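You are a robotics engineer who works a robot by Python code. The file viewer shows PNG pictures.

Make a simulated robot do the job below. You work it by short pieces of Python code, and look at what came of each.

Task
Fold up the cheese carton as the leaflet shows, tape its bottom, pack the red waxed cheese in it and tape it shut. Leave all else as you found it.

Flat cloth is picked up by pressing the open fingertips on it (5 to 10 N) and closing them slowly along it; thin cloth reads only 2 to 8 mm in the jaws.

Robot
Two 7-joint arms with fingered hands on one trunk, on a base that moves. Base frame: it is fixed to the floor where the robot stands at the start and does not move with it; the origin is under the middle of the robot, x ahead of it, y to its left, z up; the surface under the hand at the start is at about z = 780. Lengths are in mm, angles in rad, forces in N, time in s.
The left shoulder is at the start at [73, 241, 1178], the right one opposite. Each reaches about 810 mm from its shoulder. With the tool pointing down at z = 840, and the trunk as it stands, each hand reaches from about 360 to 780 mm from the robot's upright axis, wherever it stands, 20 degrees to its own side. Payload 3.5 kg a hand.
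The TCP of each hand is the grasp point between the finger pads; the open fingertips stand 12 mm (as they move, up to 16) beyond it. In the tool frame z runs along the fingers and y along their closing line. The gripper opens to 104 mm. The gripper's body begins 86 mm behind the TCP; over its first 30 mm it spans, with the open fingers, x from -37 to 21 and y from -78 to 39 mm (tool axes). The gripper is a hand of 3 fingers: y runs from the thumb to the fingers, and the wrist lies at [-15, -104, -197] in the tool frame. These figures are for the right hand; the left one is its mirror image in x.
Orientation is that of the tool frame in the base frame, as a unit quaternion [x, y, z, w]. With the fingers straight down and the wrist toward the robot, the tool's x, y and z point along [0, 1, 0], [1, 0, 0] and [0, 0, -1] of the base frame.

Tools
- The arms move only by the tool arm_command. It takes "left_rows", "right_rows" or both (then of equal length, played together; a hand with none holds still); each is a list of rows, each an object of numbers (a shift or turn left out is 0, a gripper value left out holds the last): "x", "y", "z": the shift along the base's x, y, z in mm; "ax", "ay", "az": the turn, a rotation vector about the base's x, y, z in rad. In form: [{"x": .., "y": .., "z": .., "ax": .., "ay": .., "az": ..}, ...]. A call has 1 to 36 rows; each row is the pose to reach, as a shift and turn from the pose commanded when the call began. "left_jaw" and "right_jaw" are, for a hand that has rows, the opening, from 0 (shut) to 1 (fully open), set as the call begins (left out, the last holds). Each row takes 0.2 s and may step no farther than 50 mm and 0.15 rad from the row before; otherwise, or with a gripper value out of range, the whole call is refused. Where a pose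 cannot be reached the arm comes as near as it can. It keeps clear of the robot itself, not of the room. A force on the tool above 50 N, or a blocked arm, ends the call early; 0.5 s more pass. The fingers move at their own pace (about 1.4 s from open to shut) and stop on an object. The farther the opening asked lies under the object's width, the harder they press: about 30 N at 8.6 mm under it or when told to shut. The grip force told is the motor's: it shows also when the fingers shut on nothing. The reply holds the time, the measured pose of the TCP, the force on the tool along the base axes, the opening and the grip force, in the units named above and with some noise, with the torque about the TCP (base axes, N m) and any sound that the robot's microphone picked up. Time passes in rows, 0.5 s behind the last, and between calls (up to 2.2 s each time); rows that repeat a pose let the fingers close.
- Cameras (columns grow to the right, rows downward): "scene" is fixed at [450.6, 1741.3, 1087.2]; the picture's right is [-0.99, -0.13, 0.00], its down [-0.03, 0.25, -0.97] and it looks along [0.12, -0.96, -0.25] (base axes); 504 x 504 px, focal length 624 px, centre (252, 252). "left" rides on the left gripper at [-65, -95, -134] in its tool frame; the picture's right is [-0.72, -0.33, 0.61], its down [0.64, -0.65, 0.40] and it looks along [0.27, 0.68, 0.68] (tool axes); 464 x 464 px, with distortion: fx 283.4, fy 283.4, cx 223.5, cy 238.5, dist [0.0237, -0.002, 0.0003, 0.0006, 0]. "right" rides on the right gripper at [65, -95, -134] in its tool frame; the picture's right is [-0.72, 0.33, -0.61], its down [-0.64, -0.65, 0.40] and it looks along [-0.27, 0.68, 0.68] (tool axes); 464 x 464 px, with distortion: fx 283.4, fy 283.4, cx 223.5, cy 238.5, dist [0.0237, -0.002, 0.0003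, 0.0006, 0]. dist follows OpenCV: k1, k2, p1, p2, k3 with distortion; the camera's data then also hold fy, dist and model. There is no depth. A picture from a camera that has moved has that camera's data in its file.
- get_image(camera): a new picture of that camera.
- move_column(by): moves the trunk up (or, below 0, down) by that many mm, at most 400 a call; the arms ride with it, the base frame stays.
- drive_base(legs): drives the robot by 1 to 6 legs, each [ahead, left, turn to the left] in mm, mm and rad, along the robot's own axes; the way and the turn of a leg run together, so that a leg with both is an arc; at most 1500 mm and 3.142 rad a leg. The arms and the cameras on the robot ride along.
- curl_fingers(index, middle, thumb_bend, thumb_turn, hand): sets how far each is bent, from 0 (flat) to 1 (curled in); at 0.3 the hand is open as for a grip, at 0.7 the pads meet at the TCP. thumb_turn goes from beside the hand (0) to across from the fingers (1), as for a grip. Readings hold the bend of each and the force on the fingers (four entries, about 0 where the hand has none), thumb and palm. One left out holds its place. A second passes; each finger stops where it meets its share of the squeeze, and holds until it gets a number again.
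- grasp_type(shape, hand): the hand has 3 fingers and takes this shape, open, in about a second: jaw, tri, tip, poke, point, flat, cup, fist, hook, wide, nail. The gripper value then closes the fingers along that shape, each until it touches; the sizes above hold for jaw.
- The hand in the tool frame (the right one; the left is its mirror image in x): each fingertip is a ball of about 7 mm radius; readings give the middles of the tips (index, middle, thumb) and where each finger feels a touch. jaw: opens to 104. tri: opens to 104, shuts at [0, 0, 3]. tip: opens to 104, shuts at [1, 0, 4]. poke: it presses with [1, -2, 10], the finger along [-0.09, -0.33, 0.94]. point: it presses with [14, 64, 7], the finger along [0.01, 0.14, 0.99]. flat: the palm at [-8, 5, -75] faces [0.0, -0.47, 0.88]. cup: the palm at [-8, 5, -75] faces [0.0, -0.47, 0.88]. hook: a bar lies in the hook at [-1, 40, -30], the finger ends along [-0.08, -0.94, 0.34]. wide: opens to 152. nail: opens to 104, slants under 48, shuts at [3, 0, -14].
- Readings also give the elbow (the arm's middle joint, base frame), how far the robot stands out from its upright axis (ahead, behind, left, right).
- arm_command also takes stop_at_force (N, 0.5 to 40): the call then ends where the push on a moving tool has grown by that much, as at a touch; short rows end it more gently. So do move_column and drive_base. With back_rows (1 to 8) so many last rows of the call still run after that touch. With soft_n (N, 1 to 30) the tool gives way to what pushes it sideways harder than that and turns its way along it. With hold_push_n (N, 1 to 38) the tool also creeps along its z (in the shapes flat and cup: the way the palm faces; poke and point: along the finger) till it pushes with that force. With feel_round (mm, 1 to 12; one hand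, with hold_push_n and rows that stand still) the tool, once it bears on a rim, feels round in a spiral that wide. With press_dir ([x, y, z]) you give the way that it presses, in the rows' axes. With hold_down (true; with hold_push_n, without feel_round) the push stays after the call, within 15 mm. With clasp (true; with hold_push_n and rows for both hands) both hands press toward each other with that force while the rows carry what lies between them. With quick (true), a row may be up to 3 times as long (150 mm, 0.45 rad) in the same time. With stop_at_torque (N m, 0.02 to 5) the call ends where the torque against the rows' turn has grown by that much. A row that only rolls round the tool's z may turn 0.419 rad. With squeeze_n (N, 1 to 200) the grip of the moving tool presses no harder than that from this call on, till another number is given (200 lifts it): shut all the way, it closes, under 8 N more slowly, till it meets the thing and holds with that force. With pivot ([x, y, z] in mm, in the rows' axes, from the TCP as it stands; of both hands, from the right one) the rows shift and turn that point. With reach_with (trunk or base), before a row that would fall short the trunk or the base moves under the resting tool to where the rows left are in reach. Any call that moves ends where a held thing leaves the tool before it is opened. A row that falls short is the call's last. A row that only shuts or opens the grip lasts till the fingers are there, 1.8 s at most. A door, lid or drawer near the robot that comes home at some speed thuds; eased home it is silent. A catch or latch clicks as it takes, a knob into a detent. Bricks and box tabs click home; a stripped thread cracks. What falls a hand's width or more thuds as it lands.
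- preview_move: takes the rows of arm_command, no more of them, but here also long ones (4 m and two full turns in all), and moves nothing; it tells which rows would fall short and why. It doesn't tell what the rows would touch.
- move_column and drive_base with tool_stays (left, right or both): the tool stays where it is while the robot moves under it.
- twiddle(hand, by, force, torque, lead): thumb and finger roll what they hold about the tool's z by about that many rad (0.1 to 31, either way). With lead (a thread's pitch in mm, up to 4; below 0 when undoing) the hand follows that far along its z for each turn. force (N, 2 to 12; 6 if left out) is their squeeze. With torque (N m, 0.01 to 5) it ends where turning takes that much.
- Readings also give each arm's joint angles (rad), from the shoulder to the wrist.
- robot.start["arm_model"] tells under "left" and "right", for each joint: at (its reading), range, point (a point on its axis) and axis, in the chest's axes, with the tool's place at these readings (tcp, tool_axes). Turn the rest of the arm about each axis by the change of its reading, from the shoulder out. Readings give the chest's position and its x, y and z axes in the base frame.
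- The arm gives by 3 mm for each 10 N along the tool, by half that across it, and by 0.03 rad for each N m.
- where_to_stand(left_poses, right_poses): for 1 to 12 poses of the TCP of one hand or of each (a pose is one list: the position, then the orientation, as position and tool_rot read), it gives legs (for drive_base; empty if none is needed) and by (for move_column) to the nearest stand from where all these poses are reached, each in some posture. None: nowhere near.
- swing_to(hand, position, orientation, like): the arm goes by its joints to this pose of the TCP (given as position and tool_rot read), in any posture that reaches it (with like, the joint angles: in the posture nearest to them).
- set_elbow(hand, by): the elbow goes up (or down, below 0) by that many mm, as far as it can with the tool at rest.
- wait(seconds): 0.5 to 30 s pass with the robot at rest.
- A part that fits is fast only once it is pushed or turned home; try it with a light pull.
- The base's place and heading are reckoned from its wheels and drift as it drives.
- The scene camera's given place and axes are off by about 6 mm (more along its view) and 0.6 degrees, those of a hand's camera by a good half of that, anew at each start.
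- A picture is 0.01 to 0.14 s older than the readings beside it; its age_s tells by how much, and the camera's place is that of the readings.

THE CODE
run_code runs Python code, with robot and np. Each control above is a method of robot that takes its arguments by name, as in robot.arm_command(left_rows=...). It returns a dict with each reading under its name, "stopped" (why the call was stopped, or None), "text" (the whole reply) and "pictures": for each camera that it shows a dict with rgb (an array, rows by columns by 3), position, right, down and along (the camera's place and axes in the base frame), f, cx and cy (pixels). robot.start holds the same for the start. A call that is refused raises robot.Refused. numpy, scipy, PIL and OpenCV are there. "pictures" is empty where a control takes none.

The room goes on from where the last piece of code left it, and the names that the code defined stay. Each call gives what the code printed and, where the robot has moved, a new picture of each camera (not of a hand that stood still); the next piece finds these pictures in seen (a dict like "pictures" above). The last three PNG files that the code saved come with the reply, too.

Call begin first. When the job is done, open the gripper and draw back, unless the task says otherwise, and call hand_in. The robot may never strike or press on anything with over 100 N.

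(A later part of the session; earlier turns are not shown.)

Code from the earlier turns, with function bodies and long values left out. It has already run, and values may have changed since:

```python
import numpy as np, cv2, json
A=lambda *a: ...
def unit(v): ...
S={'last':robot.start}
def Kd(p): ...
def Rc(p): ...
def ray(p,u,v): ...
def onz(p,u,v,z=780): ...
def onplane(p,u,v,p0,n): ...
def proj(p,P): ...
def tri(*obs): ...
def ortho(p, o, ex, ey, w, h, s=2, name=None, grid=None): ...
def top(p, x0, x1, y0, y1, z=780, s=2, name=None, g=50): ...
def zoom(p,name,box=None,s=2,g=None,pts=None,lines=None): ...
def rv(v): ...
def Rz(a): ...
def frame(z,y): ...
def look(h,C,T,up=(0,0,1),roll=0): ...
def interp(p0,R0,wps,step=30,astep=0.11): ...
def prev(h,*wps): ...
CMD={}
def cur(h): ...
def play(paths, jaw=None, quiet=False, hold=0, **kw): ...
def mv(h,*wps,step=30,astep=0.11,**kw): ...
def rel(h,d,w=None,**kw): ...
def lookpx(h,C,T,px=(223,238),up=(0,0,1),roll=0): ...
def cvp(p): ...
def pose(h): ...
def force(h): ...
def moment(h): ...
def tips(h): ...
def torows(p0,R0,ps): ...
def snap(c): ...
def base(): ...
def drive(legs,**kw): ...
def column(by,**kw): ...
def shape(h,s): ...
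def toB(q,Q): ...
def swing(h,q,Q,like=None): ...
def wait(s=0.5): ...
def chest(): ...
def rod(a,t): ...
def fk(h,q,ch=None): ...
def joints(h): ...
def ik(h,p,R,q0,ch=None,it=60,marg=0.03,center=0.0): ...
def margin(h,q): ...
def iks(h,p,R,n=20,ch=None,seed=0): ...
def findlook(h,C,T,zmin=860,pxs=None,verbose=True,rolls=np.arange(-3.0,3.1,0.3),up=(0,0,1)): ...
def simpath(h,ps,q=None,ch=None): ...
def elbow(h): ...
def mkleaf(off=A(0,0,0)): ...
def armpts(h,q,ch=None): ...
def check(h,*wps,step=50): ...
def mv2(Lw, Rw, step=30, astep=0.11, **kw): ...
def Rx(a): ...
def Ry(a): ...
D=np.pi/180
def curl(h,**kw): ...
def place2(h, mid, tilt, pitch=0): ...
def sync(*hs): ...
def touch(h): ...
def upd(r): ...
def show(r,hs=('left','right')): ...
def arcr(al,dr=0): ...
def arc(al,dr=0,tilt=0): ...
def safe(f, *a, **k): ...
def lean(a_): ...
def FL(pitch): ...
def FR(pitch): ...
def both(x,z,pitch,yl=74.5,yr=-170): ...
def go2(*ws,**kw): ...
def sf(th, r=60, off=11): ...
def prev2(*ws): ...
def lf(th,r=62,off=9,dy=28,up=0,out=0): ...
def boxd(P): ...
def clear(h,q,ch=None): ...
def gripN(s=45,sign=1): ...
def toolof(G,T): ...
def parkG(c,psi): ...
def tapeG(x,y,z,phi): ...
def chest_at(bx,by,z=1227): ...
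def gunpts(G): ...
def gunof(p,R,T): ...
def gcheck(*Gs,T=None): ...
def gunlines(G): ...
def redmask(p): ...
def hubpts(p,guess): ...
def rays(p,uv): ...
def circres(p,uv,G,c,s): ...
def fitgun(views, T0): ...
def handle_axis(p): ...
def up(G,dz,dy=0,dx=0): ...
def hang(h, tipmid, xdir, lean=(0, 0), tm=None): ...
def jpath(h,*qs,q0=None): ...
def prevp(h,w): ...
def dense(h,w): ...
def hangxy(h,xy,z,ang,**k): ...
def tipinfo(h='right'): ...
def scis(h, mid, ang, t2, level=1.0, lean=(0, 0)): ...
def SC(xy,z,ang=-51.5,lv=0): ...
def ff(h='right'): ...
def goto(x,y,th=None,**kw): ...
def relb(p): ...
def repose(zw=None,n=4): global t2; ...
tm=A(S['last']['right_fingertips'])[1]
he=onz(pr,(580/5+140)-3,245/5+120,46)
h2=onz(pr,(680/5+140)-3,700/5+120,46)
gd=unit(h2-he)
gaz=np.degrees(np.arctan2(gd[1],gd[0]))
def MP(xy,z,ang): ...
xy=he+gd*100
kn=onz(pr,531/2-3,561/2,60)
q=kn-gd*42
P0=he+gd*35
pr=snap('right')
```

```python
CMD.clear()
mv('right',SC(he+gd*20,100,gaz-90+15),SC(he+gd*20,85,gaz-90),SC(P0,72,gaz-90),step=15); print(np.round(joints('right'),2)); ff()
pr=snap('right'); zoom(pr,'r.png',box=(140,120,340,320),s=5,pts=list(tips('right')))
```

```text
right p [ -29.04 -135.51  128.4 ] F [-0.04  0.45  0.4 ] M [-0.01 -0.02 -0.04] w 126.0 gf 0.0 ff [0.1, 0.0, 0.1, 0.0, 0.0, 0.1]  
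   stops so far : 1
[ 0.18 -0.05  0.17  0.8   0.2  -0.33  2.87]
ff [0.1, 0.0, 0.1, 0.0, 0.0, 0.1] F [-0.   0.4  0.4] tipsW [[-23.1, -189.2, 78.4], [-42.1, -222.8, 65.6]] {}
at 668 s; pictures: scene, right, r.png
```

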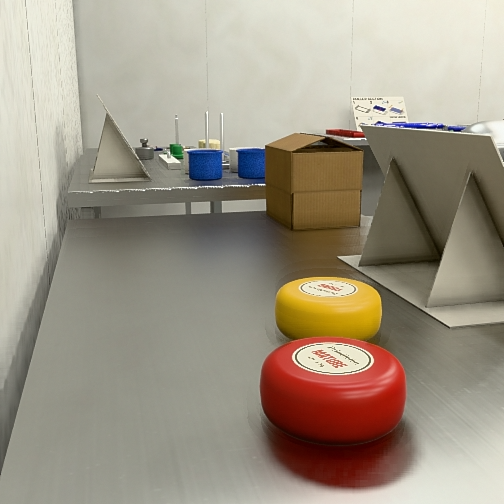

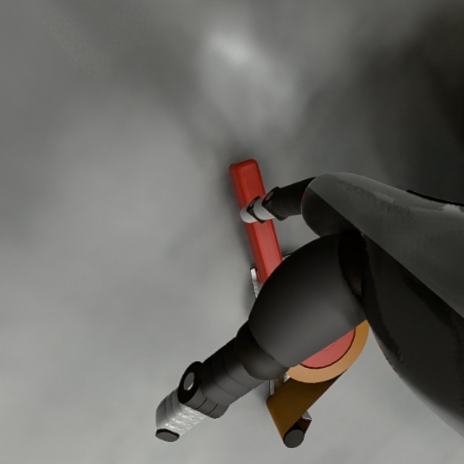

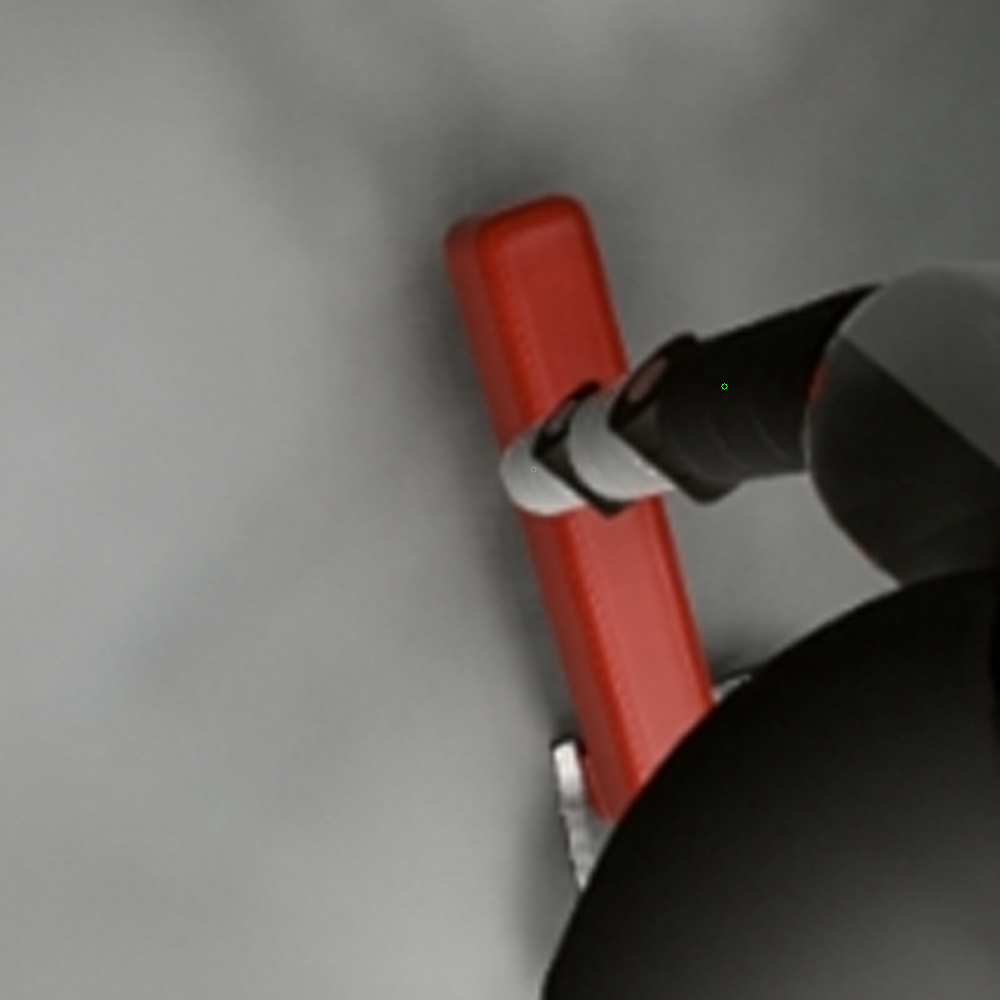

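```python
he=onz(pr,(535/5+140)-2.5,205/5+120,45); h2=onz(pr,(665/5+140)-2.5,700/5+120,45); gd=unit(h2-he); gaz=np.degrees(np.arctan2(gd[1],gd[0])); print(he,gaz)
gn=A(gd[1],-gd[0],0)
print('across',[round(float(np.dot(t-he,gn)),1) for t in tips('right')[:2]])
P0=he+gd*35-gn*1.0
mv('right',SC(P0,62,gaz-90),step=5,quiet=True)
r=mv('right',SC(P0,45.3,gaz-90),step=2,stop_at_force=3,hold=2); print(np.round(joints('right'),2)); ff()
print('across',[round(float(np.dot(t-he,gn)),1) for t in tips('right')[:2]])
r=upd(robot.curl_fingers(hand='right',index=0.175)); tipinfo(); ff()
r=upd(robot.curl_fingers(hand='right',middle=0.08)); tipinfo(); ff(); print(touch('right'))
pr=snap('right'); zoom(pr,'r.png',box=(140,120,340,320),s=5,pts=list(tips('right')))
```

```text
[  -0.97 -223.87   45.  ] 150.83862142105875
across [19.5, -19.1]
right p [ -30.21 -137.42  103.  ] F [ 0.07 -0.33 -0.33] M [ 0.02  0.01 -0.01] w 125.5 gf 0.0 ff [0.0, 0.0, 0.0, 0.0, 0.1, 0.0]  
   stops so far : 1
[ 0.46  0.06 -0.5   0.21  0.93  0.02  2.81]
ff [0.0, 0.0, 0.0, 0.0, 0.1, 0.0] F [ 0.5 -0.1  0.8] tipsW [[-23.9, -191.1, 53.0], [-42.8, -224.8, 40.2]] {}
across [17.4, -21.2]
bend [0.18, 0.0, 0.26, 0.99] tips [[8.3, 74.9, -5.2], [-11.1, 106.1, -18.8], [-0.2, -68.0, -2.4]] r [263.9 276.1 198.8] sep 39.2
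ff [0.5, 0.0, 0.0, 0.1, 0.0, 0.0] F [ 0.4 -0.1 -0.2] tipsW [[-22.2, -193.3, 51.1], [-41.7, -225.0, 38.9]] {'right_touch': [[4.1, 82.6, -4.2], None, None]}
bend [0.13, 0.09, 0.19, 0.98] tips [[6.4, 81.1, -9.5], [-9.2, 94.5, -8.5], [-0.2, -68.0, -2.4]] r [264.9 274.4 198.8] sep 20.6
ff [2.4, 0.1, 0.1, 0.0, 0.1, 0.0] F [-0.7  1.   3.3] tipsW [[-25.0, -201.0, 50.9], [-40.8, -209.9, 41.3]] {'right_touch': [[11.9, 87.6, -6.4], None, None]}
[array([ -19.72, -203.19,   43.86]), None, None]
at 675 s; pictures: scene, right, r.png
```

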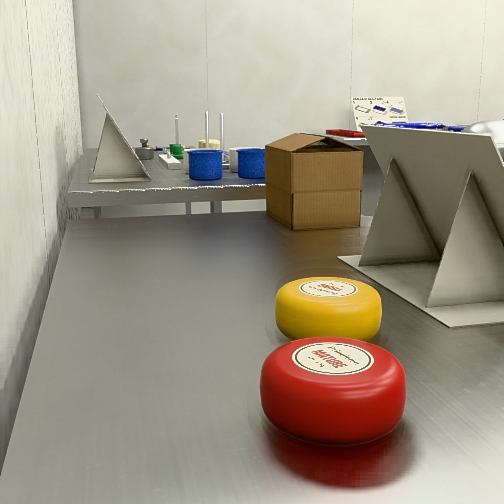

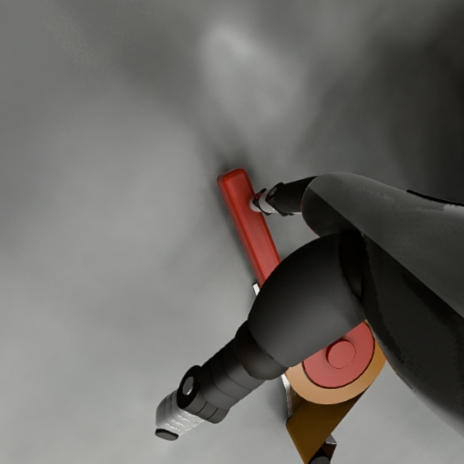

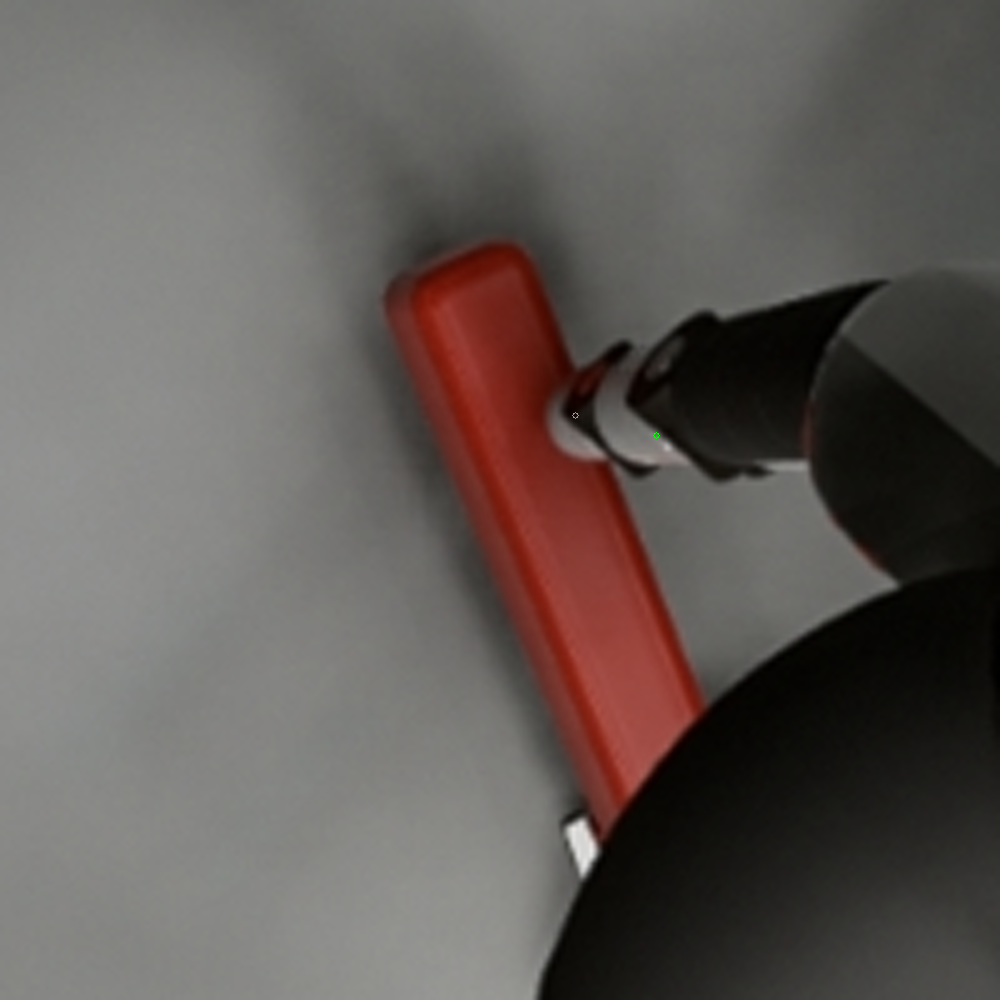

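```python
CMD.clear()
rel('right',[0,0,25],step=4); print(np.round(joints('right'),2)); ff()
for k in range(2): r=upd(robot.curl_fingers(hand='right',index=0.4,middle=0.1))
tipinfo(); tm=A(S['last']['right_fingertips'])[1]
mv('right',MP(he-gd*22,80,gaz-90),step=10); print(np.round(joints('right'),2)); ff()
pr=snap('right'); zoom(pr,'r.png',s=2,pts=list(tips('right')))
```

```text
right p [ -29.34 -137.65  127.2 ] F [ 1.07 -0.85  0.3 ] M [ 0.01 -0.    0.01] w 136.0 gf 0.0 ff [0.0, 0.0, 0.0, 0.0, 0.0, 0.0]  
   stops so far : 1
[ 0.18 -0.03  0.14  0.78  0.24 -0.32  2.87]
ff [0.0, 0.0, 0.0, 0.0, 0.0, 0.0] F [ 1.1 -0.8  0.3] tipsW [[-17.8, -201.6, 75.3], [-42.2, -211.7, 66.7]] {}
bend [0.4, 0.1, 0.17, 0.97] tips [[6.0, 46.2, 4.6], [-10.9, 93.0, -8.4], [-0.2, -68.0, -2.4]] r [252.8 273.3 198.8] sep 51.4
right p [ -36.11 -190.5   140.5 ] F [ 0.09 -0.04  0.1 ] M [-0.01  0.04  0.  ] w 99.4 gf 0.1 ff [0.1, 0.0, 0.1, 0.1, 0.0, 0.0]  
   stops so far : 1
[ 0.11  0.34 -0.51  0.9   0.58 -0.3   2.24]
ff [0.1, 0.0, 0.1, 0.1, 0.0, 0.0] F [ 0.1 -0.   0.1] tipsW [[-8.6, -199.9, 103.8], [19.3, -235.6, 79.3]] {}
at 681 s; pictures: scene, right, r.png
```

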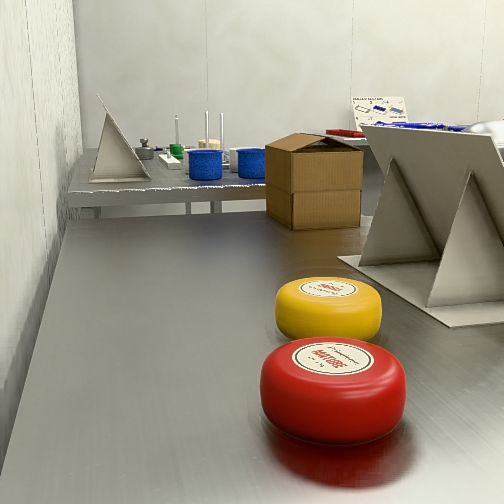

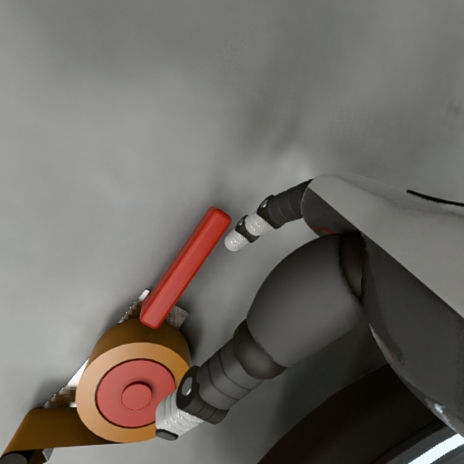

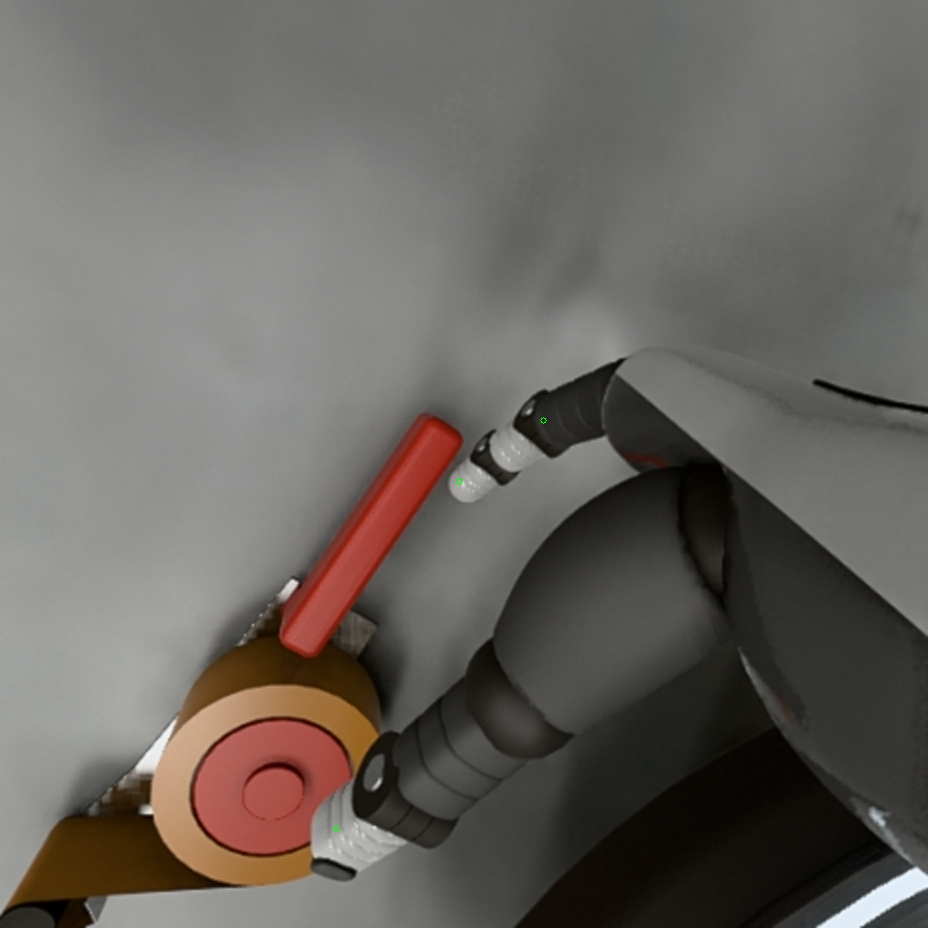

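```python
he=onz(pr,446/2-2.5,424/2,45); h2=onz(pr,298/2-2.5,650/2,45); hub=onz(pr,270/2-2.5,786/2,53); gd=unit(h2-he); gaz=np.degrees(np.arctan2(gd[1],gd[0])); print(he,h2,hub,gaz,np.linalg.norm(h2-he))
pd=unit(A(*(hub-he)[:2],0)); paz=np.degrees(np.arctan2(pd[1],pd[0])); print(paz)
q0=he-pd*16; print(relb(q0))
mv('right',MP(q0,65,paz-90),step=10,quiet=True)
mv('right',MP(q0,42.5,paz-90),step=3,stop_at_force=3,quiet=True); print(np.round(joints('right'),2)); ff()
for d in (-6,0,6):
    mv('right',MP(he+pd*d,42.5,paz-90),step=2,quiet=True); ff(); print(touch('right'))
```

```text
[   5.72 -201.74   45.  ] [-113.8  -157.06   45.  ] [-179.92 -156.99   53.  ] 159.50177181374966 127.60003931936447
166.44547921540507
[ 211.8 -300.6]
[ 0.47  0.18 -0.72  0.2   1.94 -0.22  0.72]
ff [0.0, 0.0, 0.1, 0.1, 0.0, 0.0] F [ 0.7 -0.4  0.8] tipsW [[-15.8, -179.5, 69.0], [20.5, -206.1, 44.1]] {}
ff [0.0, 1.3, 0.1, 0.0, 0.1, 0.0] F [ 1.5 -0.6 -1.4] tipsW [[-24.8, -176.3, 70.0], [8.5, -201.4, 45.8]] {'right_touch': [None, [-8.7, 87.6, -2.3], None]}
[None, array([   4.26, -198.83,   45.02]), None]
ff [0.0, 1.3, 0.0, 0.1, 0.0, 0.0] F [ 1.1 -0.5  0.4] tipsW [[-31.1, -176.2, 69.4], [7.6, -202.7, 45.4]] {'right_touch': [None, [-8.9, 89.7, -6.4], None]}
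[None, array([   2.18, -200.1 ,   45.76]), None]
ff [0.0, 0.1, 0.1, 0.0, 0.1, 0.0] F [0.1 0.1 0.1] tipsW [[-35.5, -174.1, 69.8], [2.1, -201.0, 45.3]] {}
None
at 688 s; pictures: scene, right
```

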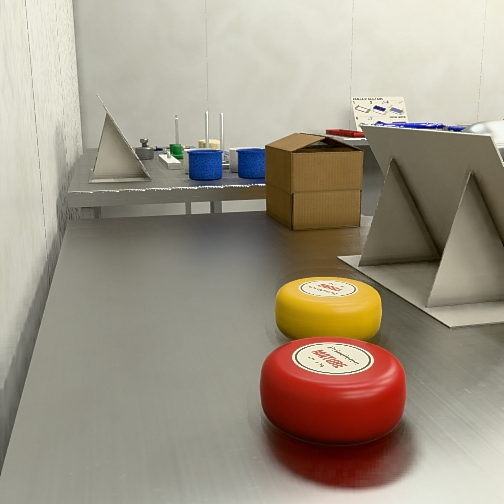

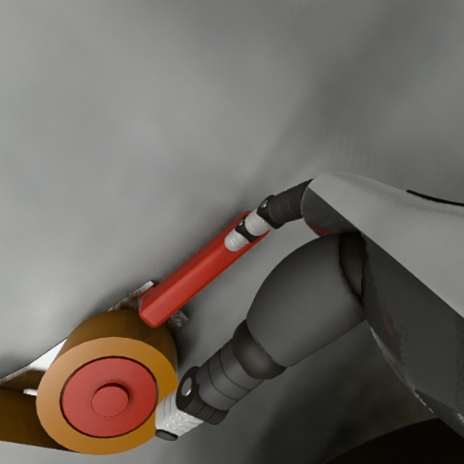

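```python
CMD.clear()
rel('right',-pd*8+A(0,0,6),step=3,quiet=True); rel('right',[0,0,60],step=6); print(np.round(joints('right'),2))
for k in range(2): r=upd(robot.curl_fingers(hand='right',index=0.28,middle=0.0))
tipinfo(); t2=A(S['last']['right_fingertips'])[:2]
cp,cR=chest(); sh=cp+cR@A(20,-240.5,0); b=base()
mv('right',SC(sh[:2]+Rz(b[2])[:2,:2]@A(45,-40),140,np.degrees(b[2])-15),step=15); print(np.round(joints('right'),2))
goto(-570,-430); drive([[0,0,15*D-base()[2]]]); goto(-560,140)
pr=snap('right'); zoom(pr,'r.png',s=2,pts=list(tips('right')))
```

```text
right p [ -56.67 -173.57  172.4 ] F [0.24 0.34 0.3 ] M [-0.02 -0.03 -0.02] w 99.7 gf 0.0 ff [0.0, 0.1, 0.1, 0.0, 0.0, 0.0]  
   stops so far : 1
[ 0.13  0.49 -0.69  1.16  0.44 -0.47  2.35]
bend [0.3, 0.0, 0.19, 0.99] tips [[5.7, 58.8, 3.3], [-10.5, 106.3, -19.9], [-0.2, -68.0, -2.4]] r [259.5 275.5 198.8] sep 55.3
right p [ -13.   -124.38  193.  ] F [-0.65 -0.28 -0.1 ] M [-0.02 -0.   -0.01] w 113.0 gf 0.0 ff [0.0, 0.0, 0.0, 0.0, 0.0, 0.0]  
   stops so far : 1
[-0.04  0.04  0.07  1.31  0.23 -0.66  2.87]
left p [-1093.01  -357.79   195.1 ] F [ 0.27 -0.96  1.2 ] M [ 0.01 -0.03  0.03] w 61.9 gf 0.0 ff [0.0, 0.0, 0.0, 0.1, 0.0, 0.1]  
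right p [-319.36 -106.51  192.3 ] F [ 0.33  0.3  -0.4 ] M [-0.02  0.01  0.  ] w 113.1 gf 0.0 ff [0.0, 0.1, 0.1, 0.0, 0.1, 0.0]  
   stops so far : 1
base [-563.31 -429.96    1.68]
left p [-564.28   99.08  194.8 ] F [-0.26 -0.11  0.3 ] M [-0.02  0.01  0.  ] w 61.9 gf 0.1 ff [0.0, 0.0, 0.1, 0.0, 0.1, 0.1]  
right p [-207.68 -632.15  191.6 ] F [ 0.39  0.17 -0.4 ] M [-0.03  0.   -0.01] w 113.1 gf 0.0 ff [0.1, 0.0, 0.1, 0.0, 0.1, 0.0]  
   stops so far : 1
base [-564.45 -433.16    0.24]
left p [-566.77  650.93  194.4 ] F [-0.43  0.81  0.5 ] M [-0.04  0.01  0.03] w 61.9 gf 0.1 ff [0.0, 0.1, 0.0, 0.0, 0.0, 0.0]  
right p [-206.75  -79.81  190.7 ] F [ 1.02 -0.4   0.1 ] M [ 0.01 -0.01 -0.01] w 113.1 gf 0.1 ff [0.0, 0.1, 0.1, 0.1, 0.0, 0.1]  
   stops so far : 1
base [-565.81  119.11    0.24]
at 706 s; pictures: scene, right, left, r.png
```

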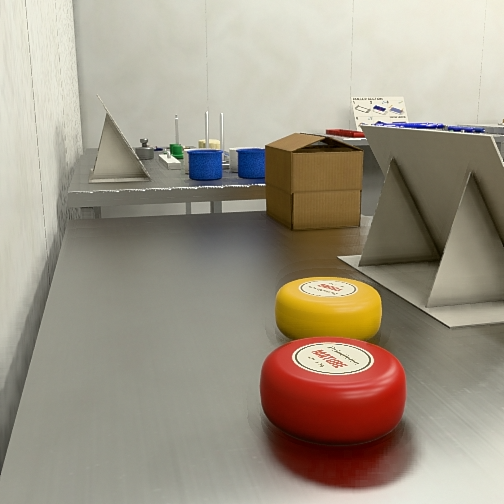

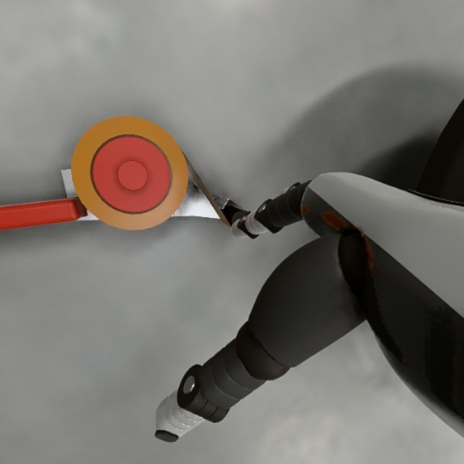

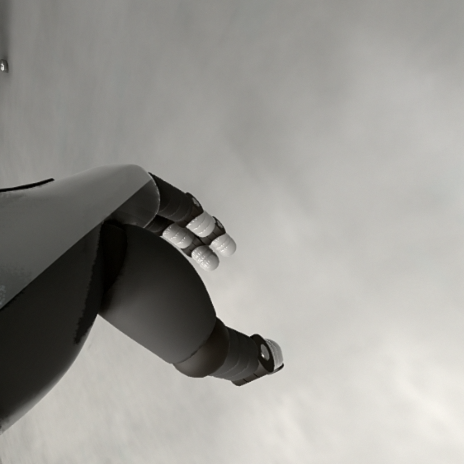

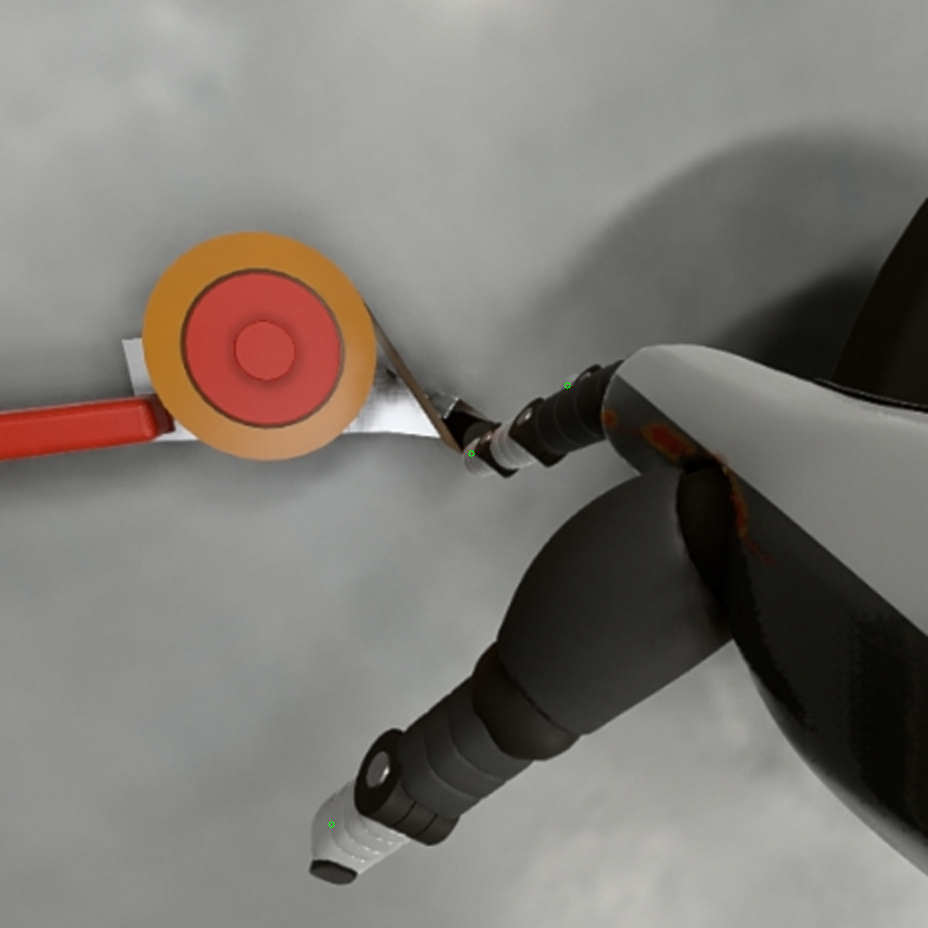

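```python
b=base()
hub=onz(pr,260/2-2.5,347/2,53); a1=onz(pr,150/2-2.5,418/2,45); a2=onz(pr,5/2-2.5,432/2,45); hh=unit(a2-a1); nn=A(-hh[1],hh[0],0)
print(hub,np.degrees(np.arctan2(hh[1],hh[0])))
ro=hub-106*hh+59.6*nn; print(ro,relb(ro))
paz=np.degrees(np.arctan2(hh[1],hh[0]))+20
pa=A(np.cos(paz*D),np.sin(paz*D),0)
mv('right',SC(ro-pa*15+A(0,-22,0),95,paz),step=15); print(np.round(joints('right'),2))
pr=snap('right'); zoom(pr,'r.png',box=(140,120,340,320),s=5,pts=list(tips('right'))+[ro])
```

```text
[-192.15 -169.71   53.  ] -24.194550819194216
[-264.42  -71.9    53.  ] [ 246.1 -258.4]
right p [-216.54  -79.86  149.1 ] F [-0.07 -0.19  0.2 ] M [ 0.03 -0.01 -0.01] w 113.1 gf 0.0 ff [0.0, 0.1, 0.0, 0.0, 0.0, 0.1]  
   stops so far : 1
[ 0.08  0.02  0.09  1.    0.25 -0.47  2.84]
at 707 s; pictures: scene, right, r.png
```

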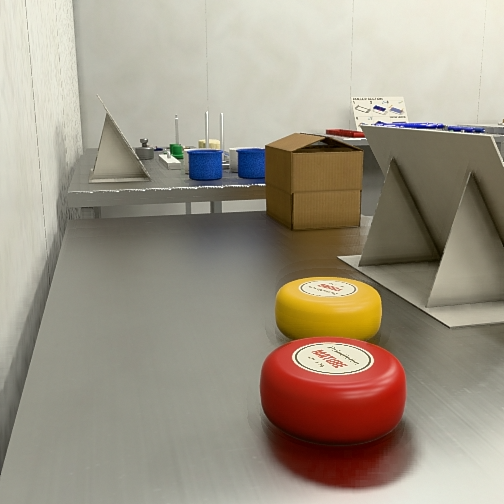

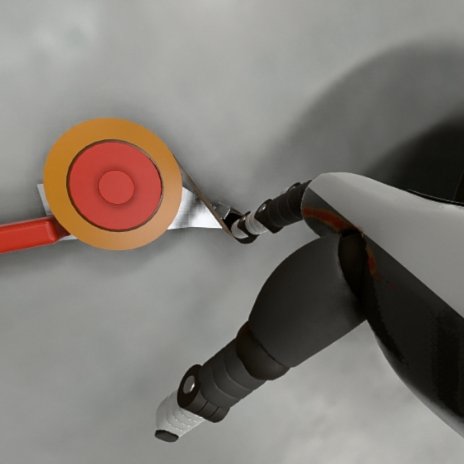

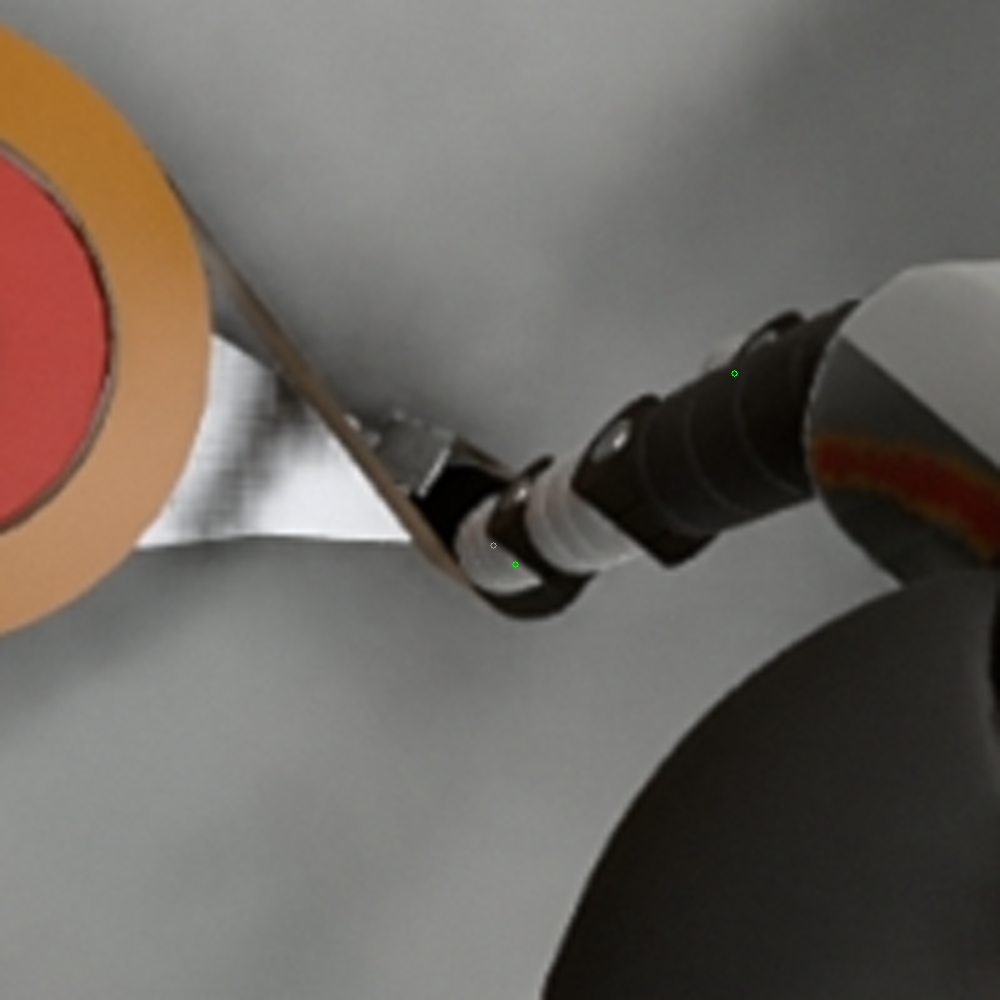

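```python
drive([[31,0,0]],tool_stays='right'); b=base(); print(relb(ro)); CMD.clear()
mv('right',SC(ro-pa*25+A(0,-42,0),85,paz),step=15); print(np.round(joints('right'),2))
pr=snap('right'); zoom(pr,'r.png',box=(140,120,340,320),s=5,pts=list(tips('right'))+[ro]+[ro+12*A(np.cos(a),np.sin(a),0) for a in np.arange(0,6.28,0.52)])
```

```text
left p [-537.58  658.33  195.8 ] F [0.25 0.65 0.4 ] M [ 0.01  0.03 -0.01] w 61.9 gf 0.0 ff [0.0, 0.0, 0.0, 0.0, 0.0, 0.0]  
right p [-217.16  -80.36  148.3 ] F [ 0.47 -0.18 -0.6 ] M [ 0.03 -0.03 -0.01] w 113.1 gf 0.0 ff [0.0, 0.0, 0.0, 0.0, 0.0, 0.0]  
   stops so far : 1
base [-529.66  125.08    0.25]
[ 208.3 -256.5]
right p [-226.69 -101.76  137.  ] F [-0.15  0.17 -0.2 ] M [0.03 0.01 0.  ] w 113.1 gf 0.0 ff [0.1, 0.1, 0.0, 0.1, 0.0, 0.1]  
   stops so far : 1
[ 0.05  0.09  0.04  0.89  0.42 -0.34  2.75]
at 709 s; pictures: scene, right, left, r.png
```

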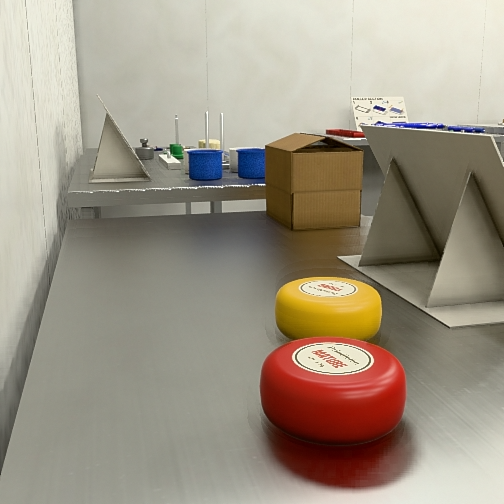

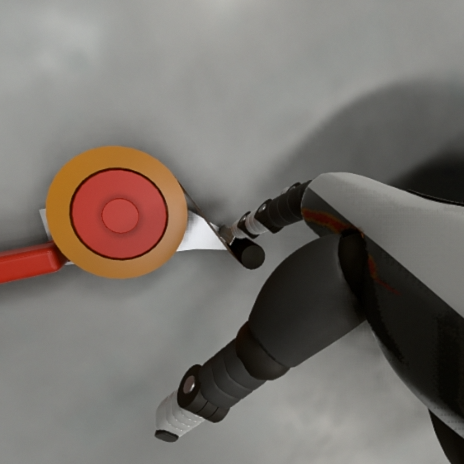

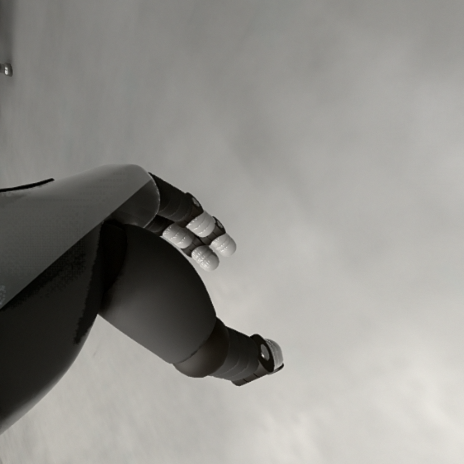

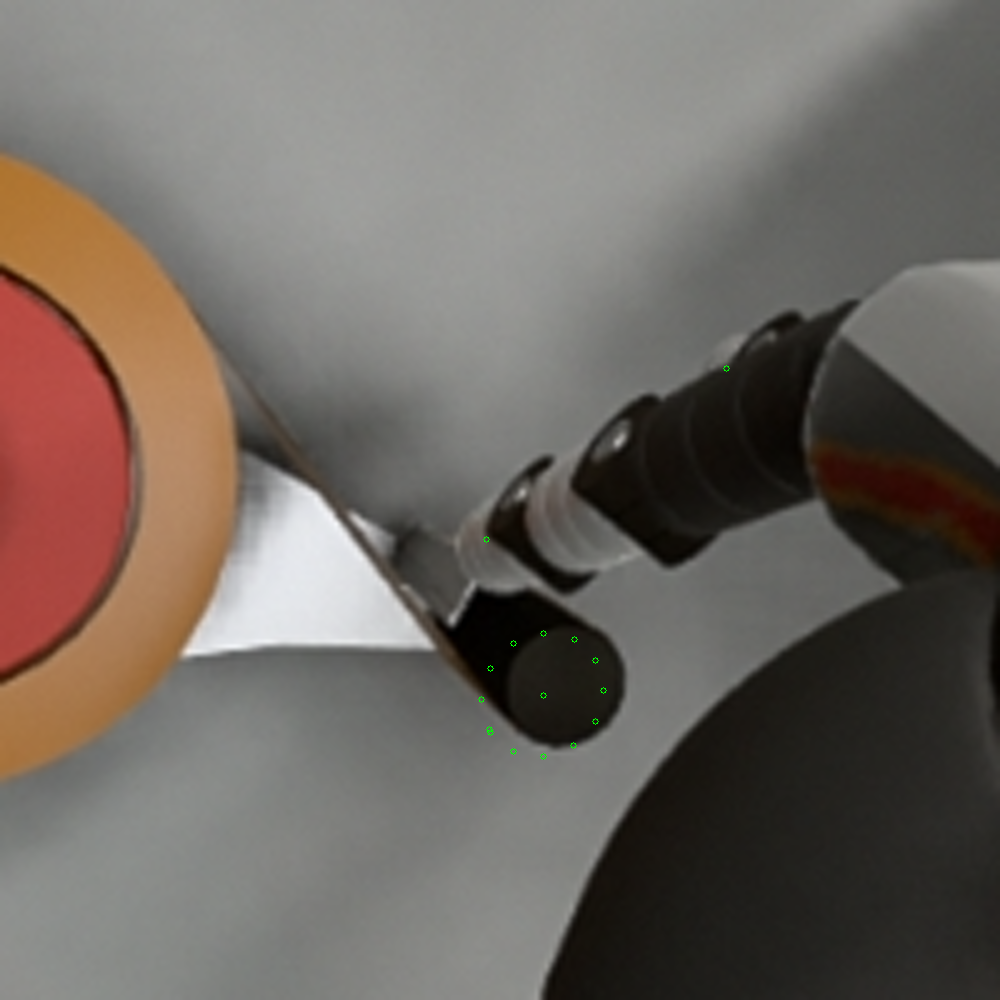

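```python
ro2=onz(pr,552/5+140,678/5+120,53); print(ro2,ro); ro=0.7*ro2+0.3*ro
t2=np.array([[7.2,70.5,-2.8],[-10.8,106.2,-19.9]])
c0=ro-pa*1.5
mv('right',SC(c0,85,paz),SC(c0,70,paz),step=10,quiet=True,squeeze_n=22)
r=mv('right',SC(c0,47.5,paz),step=2,stop_at_force=3,hold=2); print(np.round(joints('right'),2)); ff()
def rr(): print('  rel roller',[np.round([np.dot(t-ro,pa),np.dot(t-ro,A(-pa[1],pa[0],0)),t[2]],1).tolist() for t in tips('right')[:2]],'touch',[None if t is None else np.round([np.dot(t-ro,pa),np.dot(t-ro,A(-pa[1],pa[0],0)),t[2]],1).tolist() for t in (touch('right') or [None,None])[:2]])
rr()
r=upd(robot.curl_fingers(hand='right',index=0.22)); tipinfo(); ff(); rr()
pr=snap('right'); zoom(pr,'r.png',box=(140,120,340,320),s=5,pts=list(tips('right'))+[ro])
```

```text
[-267.73  -73.16   53.  ] [-264.42  -71.9    53.  ]
right p [-204.11  -51.32  103.7 ] F [ 0.09  0.13 -0.04] M [0.01 0.01 0.05] w 113.1 gf 0.1 ff [0.0, 0.1, 0.1, 0.1, 0.1, 0.0]  
   stops so far : 1
[ 0.42  0.13 -0.69  0.3   1.01 -0.01  2.7 ]
ff [0.0, 0.1, 0.1, 0.1, 0.1, 0.0] F [-0.   0.4  0.2] tipsW [[-239.0, -69.9, 59.3], [-290.6, -72.4, 41.5]] {}
  rel roller [[27.5, 5.0, 59.3], [-23.9, -1.3, 41.5]] touch [None, None]
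bend [0.23, 0.0, 0.2, 0.99] tips [[6.8, 67.9, -1.6], [-10.5, 106.3, -19.9], [-0.2, -68.0, -2.4]] r [261.7 275.5 198.8] sep 45.9
ff [0.1, 0.0, 0.1, 0.0, 0.0, 0.1] F [ 0.5 -0.5  0.1] tipsW [[-247.4, -73.4, 55.7], [-291.1, -72.0, 41.7]] {}
  rel roller [[19.3, 0.8, 55.7], [-24.4, -1.0, 41.7]] touch [None, None]
at 715 s; pictures: scene, right, r.png
```

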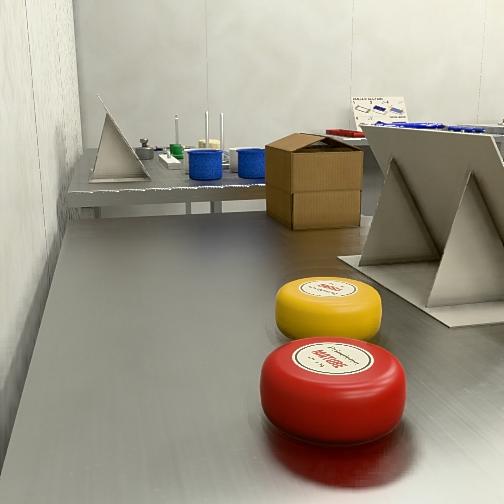

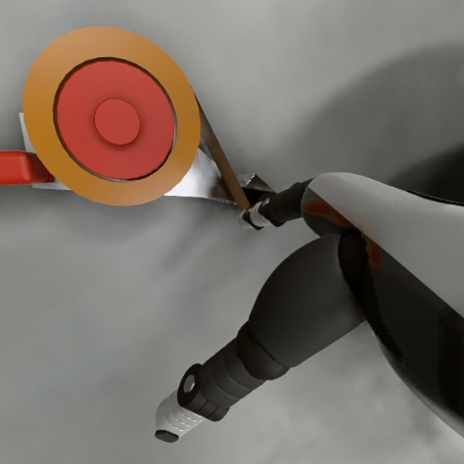

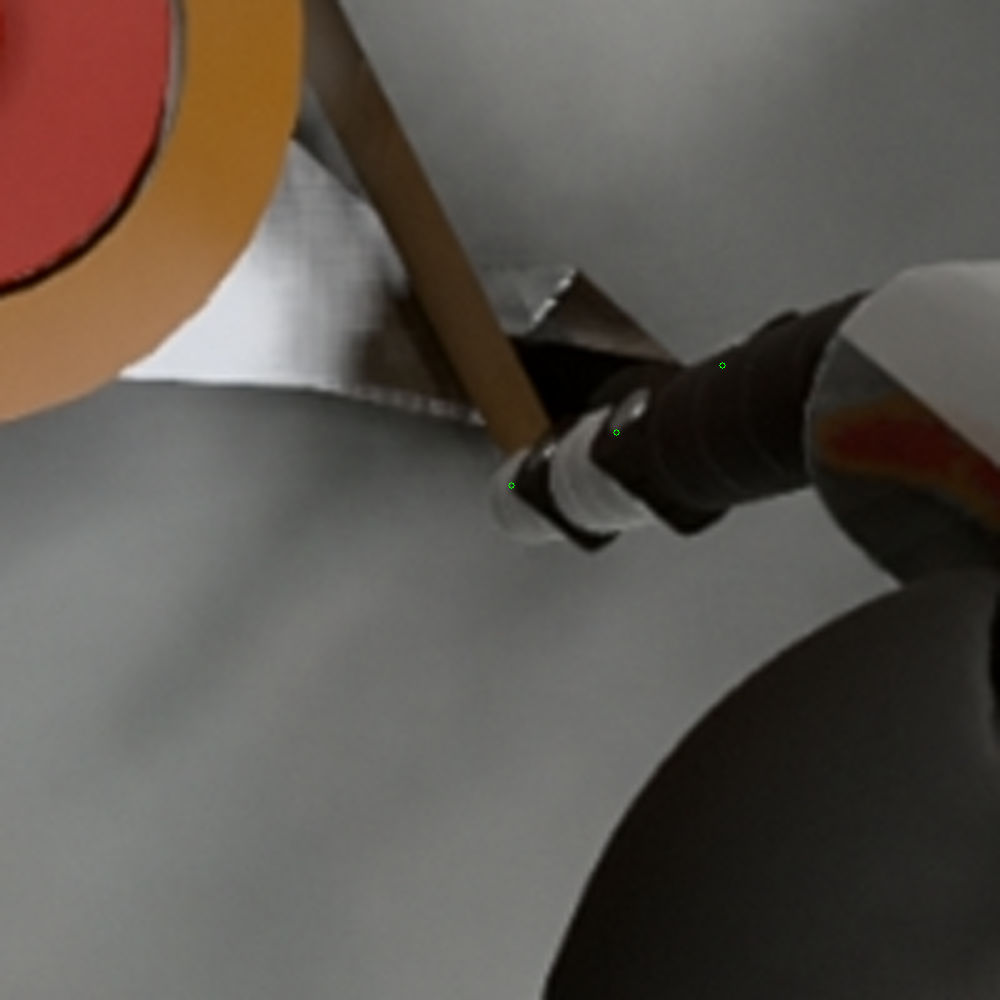

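```python
c0=ro+pa*1.0+A(-pa[1],pa[0],0)*1.0
mv('right',SC(c0,45.3,paz),step=1,hold=2,quiet=True); print(np.round(joints('right'),2)); ff(); rr()
r=upd(robot.curl_fingers(hand='right',index=0.17)); tipinfo(); ff(); rr()
r=upd(robot.curl_fingers(hand='right',index=0.13,middle=0.03)); tipinfo(); ff(); rr()
pr=snap('right'); zoom(pr,'r.png',box=(140,120,340,320),s=5,pts=list(tips('right'))+[ro])
```

```text
[ 0.49  0.13 -1.13  0.23  1.17  0.06  2.96]
ff [0.0, 0.0, 0.1, 0.0, 0.0, 0.1] F [ 0.5  0.  -0.3] tipsW [[-243.6, -73.4, 56.3], [-287.2, -72.1, 41.5]] {}
  rel roller [[23.1, 1.1, 56.3], [-20.5, -0.8, 41.5]] touch [None, None]
bend [0.18, 0.0, 0.25, 0.99] tips [[8.9, 74.0, -4.2], [-10.5, 106.3, -19.9], [-0.2, -68.0, -2.4]] r [264.  275.5 198.8] sep 40.8
ff [0.3, 0.0, 0.0, 0.0, 0.1, 0.1] F [0.1 0.3 0.8] tipsW [[-248.5, -77.7, 52.9], [-287.3, -72.1, 41.5]] {}
  rel roller [[18.5, -3.6, 52.9], [-20.6, -0.9, 41.5]] touch [None, None]
bend [0.19, 0.03, 0.26, 0.99] tips [[4.1, 75.7, -7.2], [-9.3, 101.6, -14.9], [-0.2, -68.0, -2.4]] r [262.6 275.3 198.8] sep 30.2
ff [0.8, 2.6, 0.0, 0.1, 0.0, 0.0] F [-1.2  2.9  1.4] tipsW [[-254.3, -72.1, 52.9], [-281.4, -68.1, 40.4]] {'right_touch': [[3.6, 82.3, -8.7], [-5.5, 98.6, -16.2], None]}
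  rel roller [[12.4, 1.6, 52.9], [-15.0, 3.6, 40.4]] touch [[7.0, -0.3, 49.3], [-12.2, 0.5, 43.3]]
at 719 s; pictures: scene, right, r.png
```

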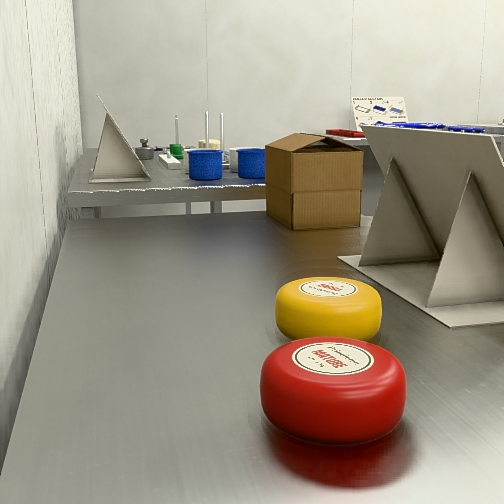

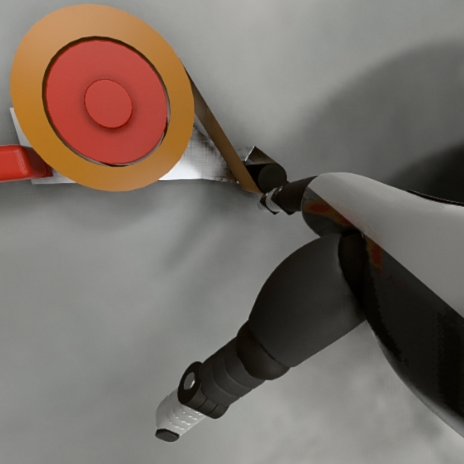

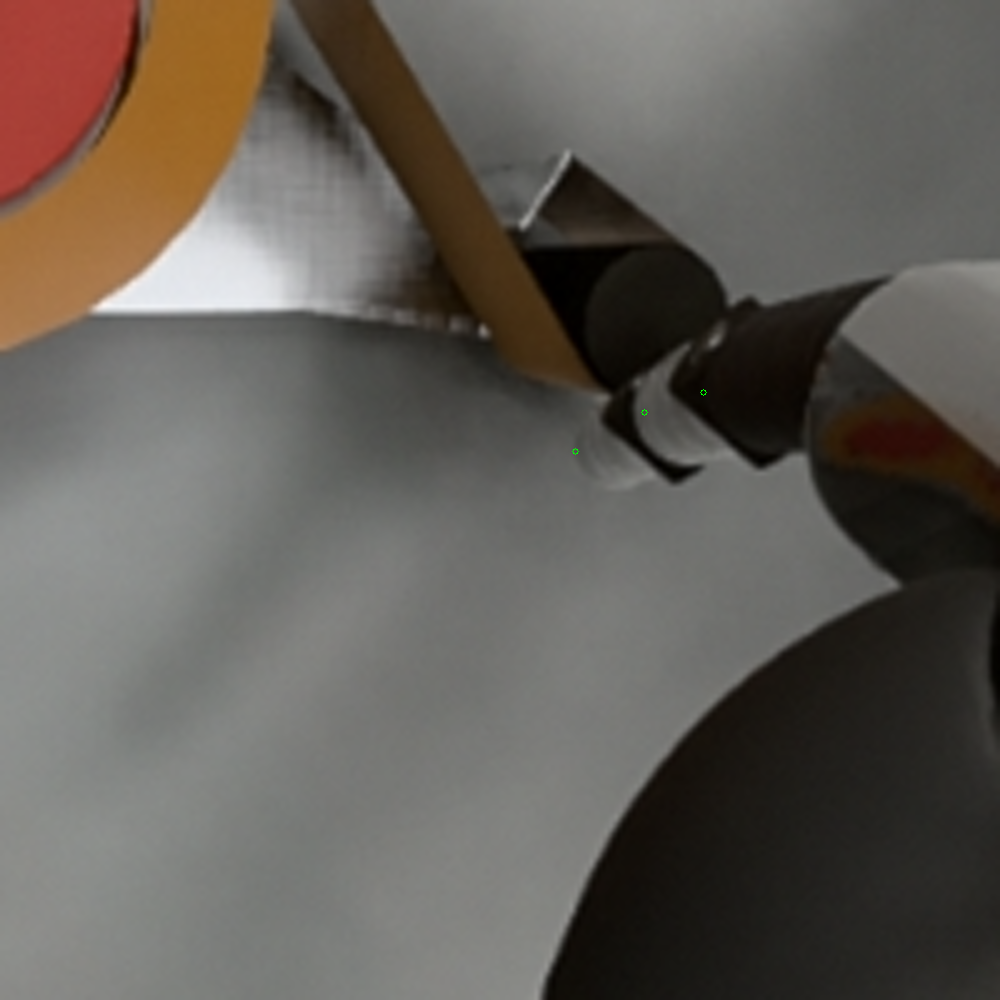

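```python
CMD.clear()
r=upd(robot.curl_fingers(hand='right',index=0.2,middle=0.0)); ff()
rel('right',[0,0,40],w=[0,0,0.15],step=4); print(np.round(joints('right'),2))
for k in range(2): r=upd(robot.curl_fingers(hand='right',index=0.06,middle=0.08))
tipinfo(); tU=A(S['last']['right_fingertips']); tmU=(tU[0]+tU[1])/2
def UP(xy,z,palm): return hangxy('right',xy,z,(palm-90)*D,tm=tmU)
mv('right',UP(ro+A(25,20,0),100,36),step=10); print(np.round(joints('right'),2))
pr=snap('right'); zoom(pr,'r.png',s=2,pts=list(tips('right')))
```

```text
ff [0.0, 0.0, 0.1, 0.0, 0.1, 0.0] F [-0.4  0.1 -0.6] tipsW [[-249.1, -73.9, 51.7], [-287.4, -69.0, 40.1]] {}
right p [-201.34  -49.72  140.8 ] F [-0.54 -0.    0.5 ] M [-0.    0.02 -0.02] w 125.8 gf 0.0 ff [0.0, 0.0, 0.0, 0.0, 0.0, 0.0]  
   stops so far : 1
[ 0.74  0.46 -2.04  0.93  2.77  0.41  2.04]
bend [0.04, 0.08, 0.26, 0.99] tips [[9.5, 89.8, -18.2], [-11.0, 94.7, -8.1], [-0.2, -68.0, -2.4]] r [265.4 274.8 198.8] sep 23.4
right p [-178.56  -14.17  157.4 ] F [-0.67  0.48 -0.1 ] M [ 0.04  0.   -0.02] w 144.1 gf 0.1 ff [0.1, 0.0, 0.0, 0.0, 0.0, 0.0]  
   stops so far : 1
[ 1.    0.3  -2.57  1.04  2.87  0.52  2.37]
at 730 s; pictures: scene, right, r.png
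```

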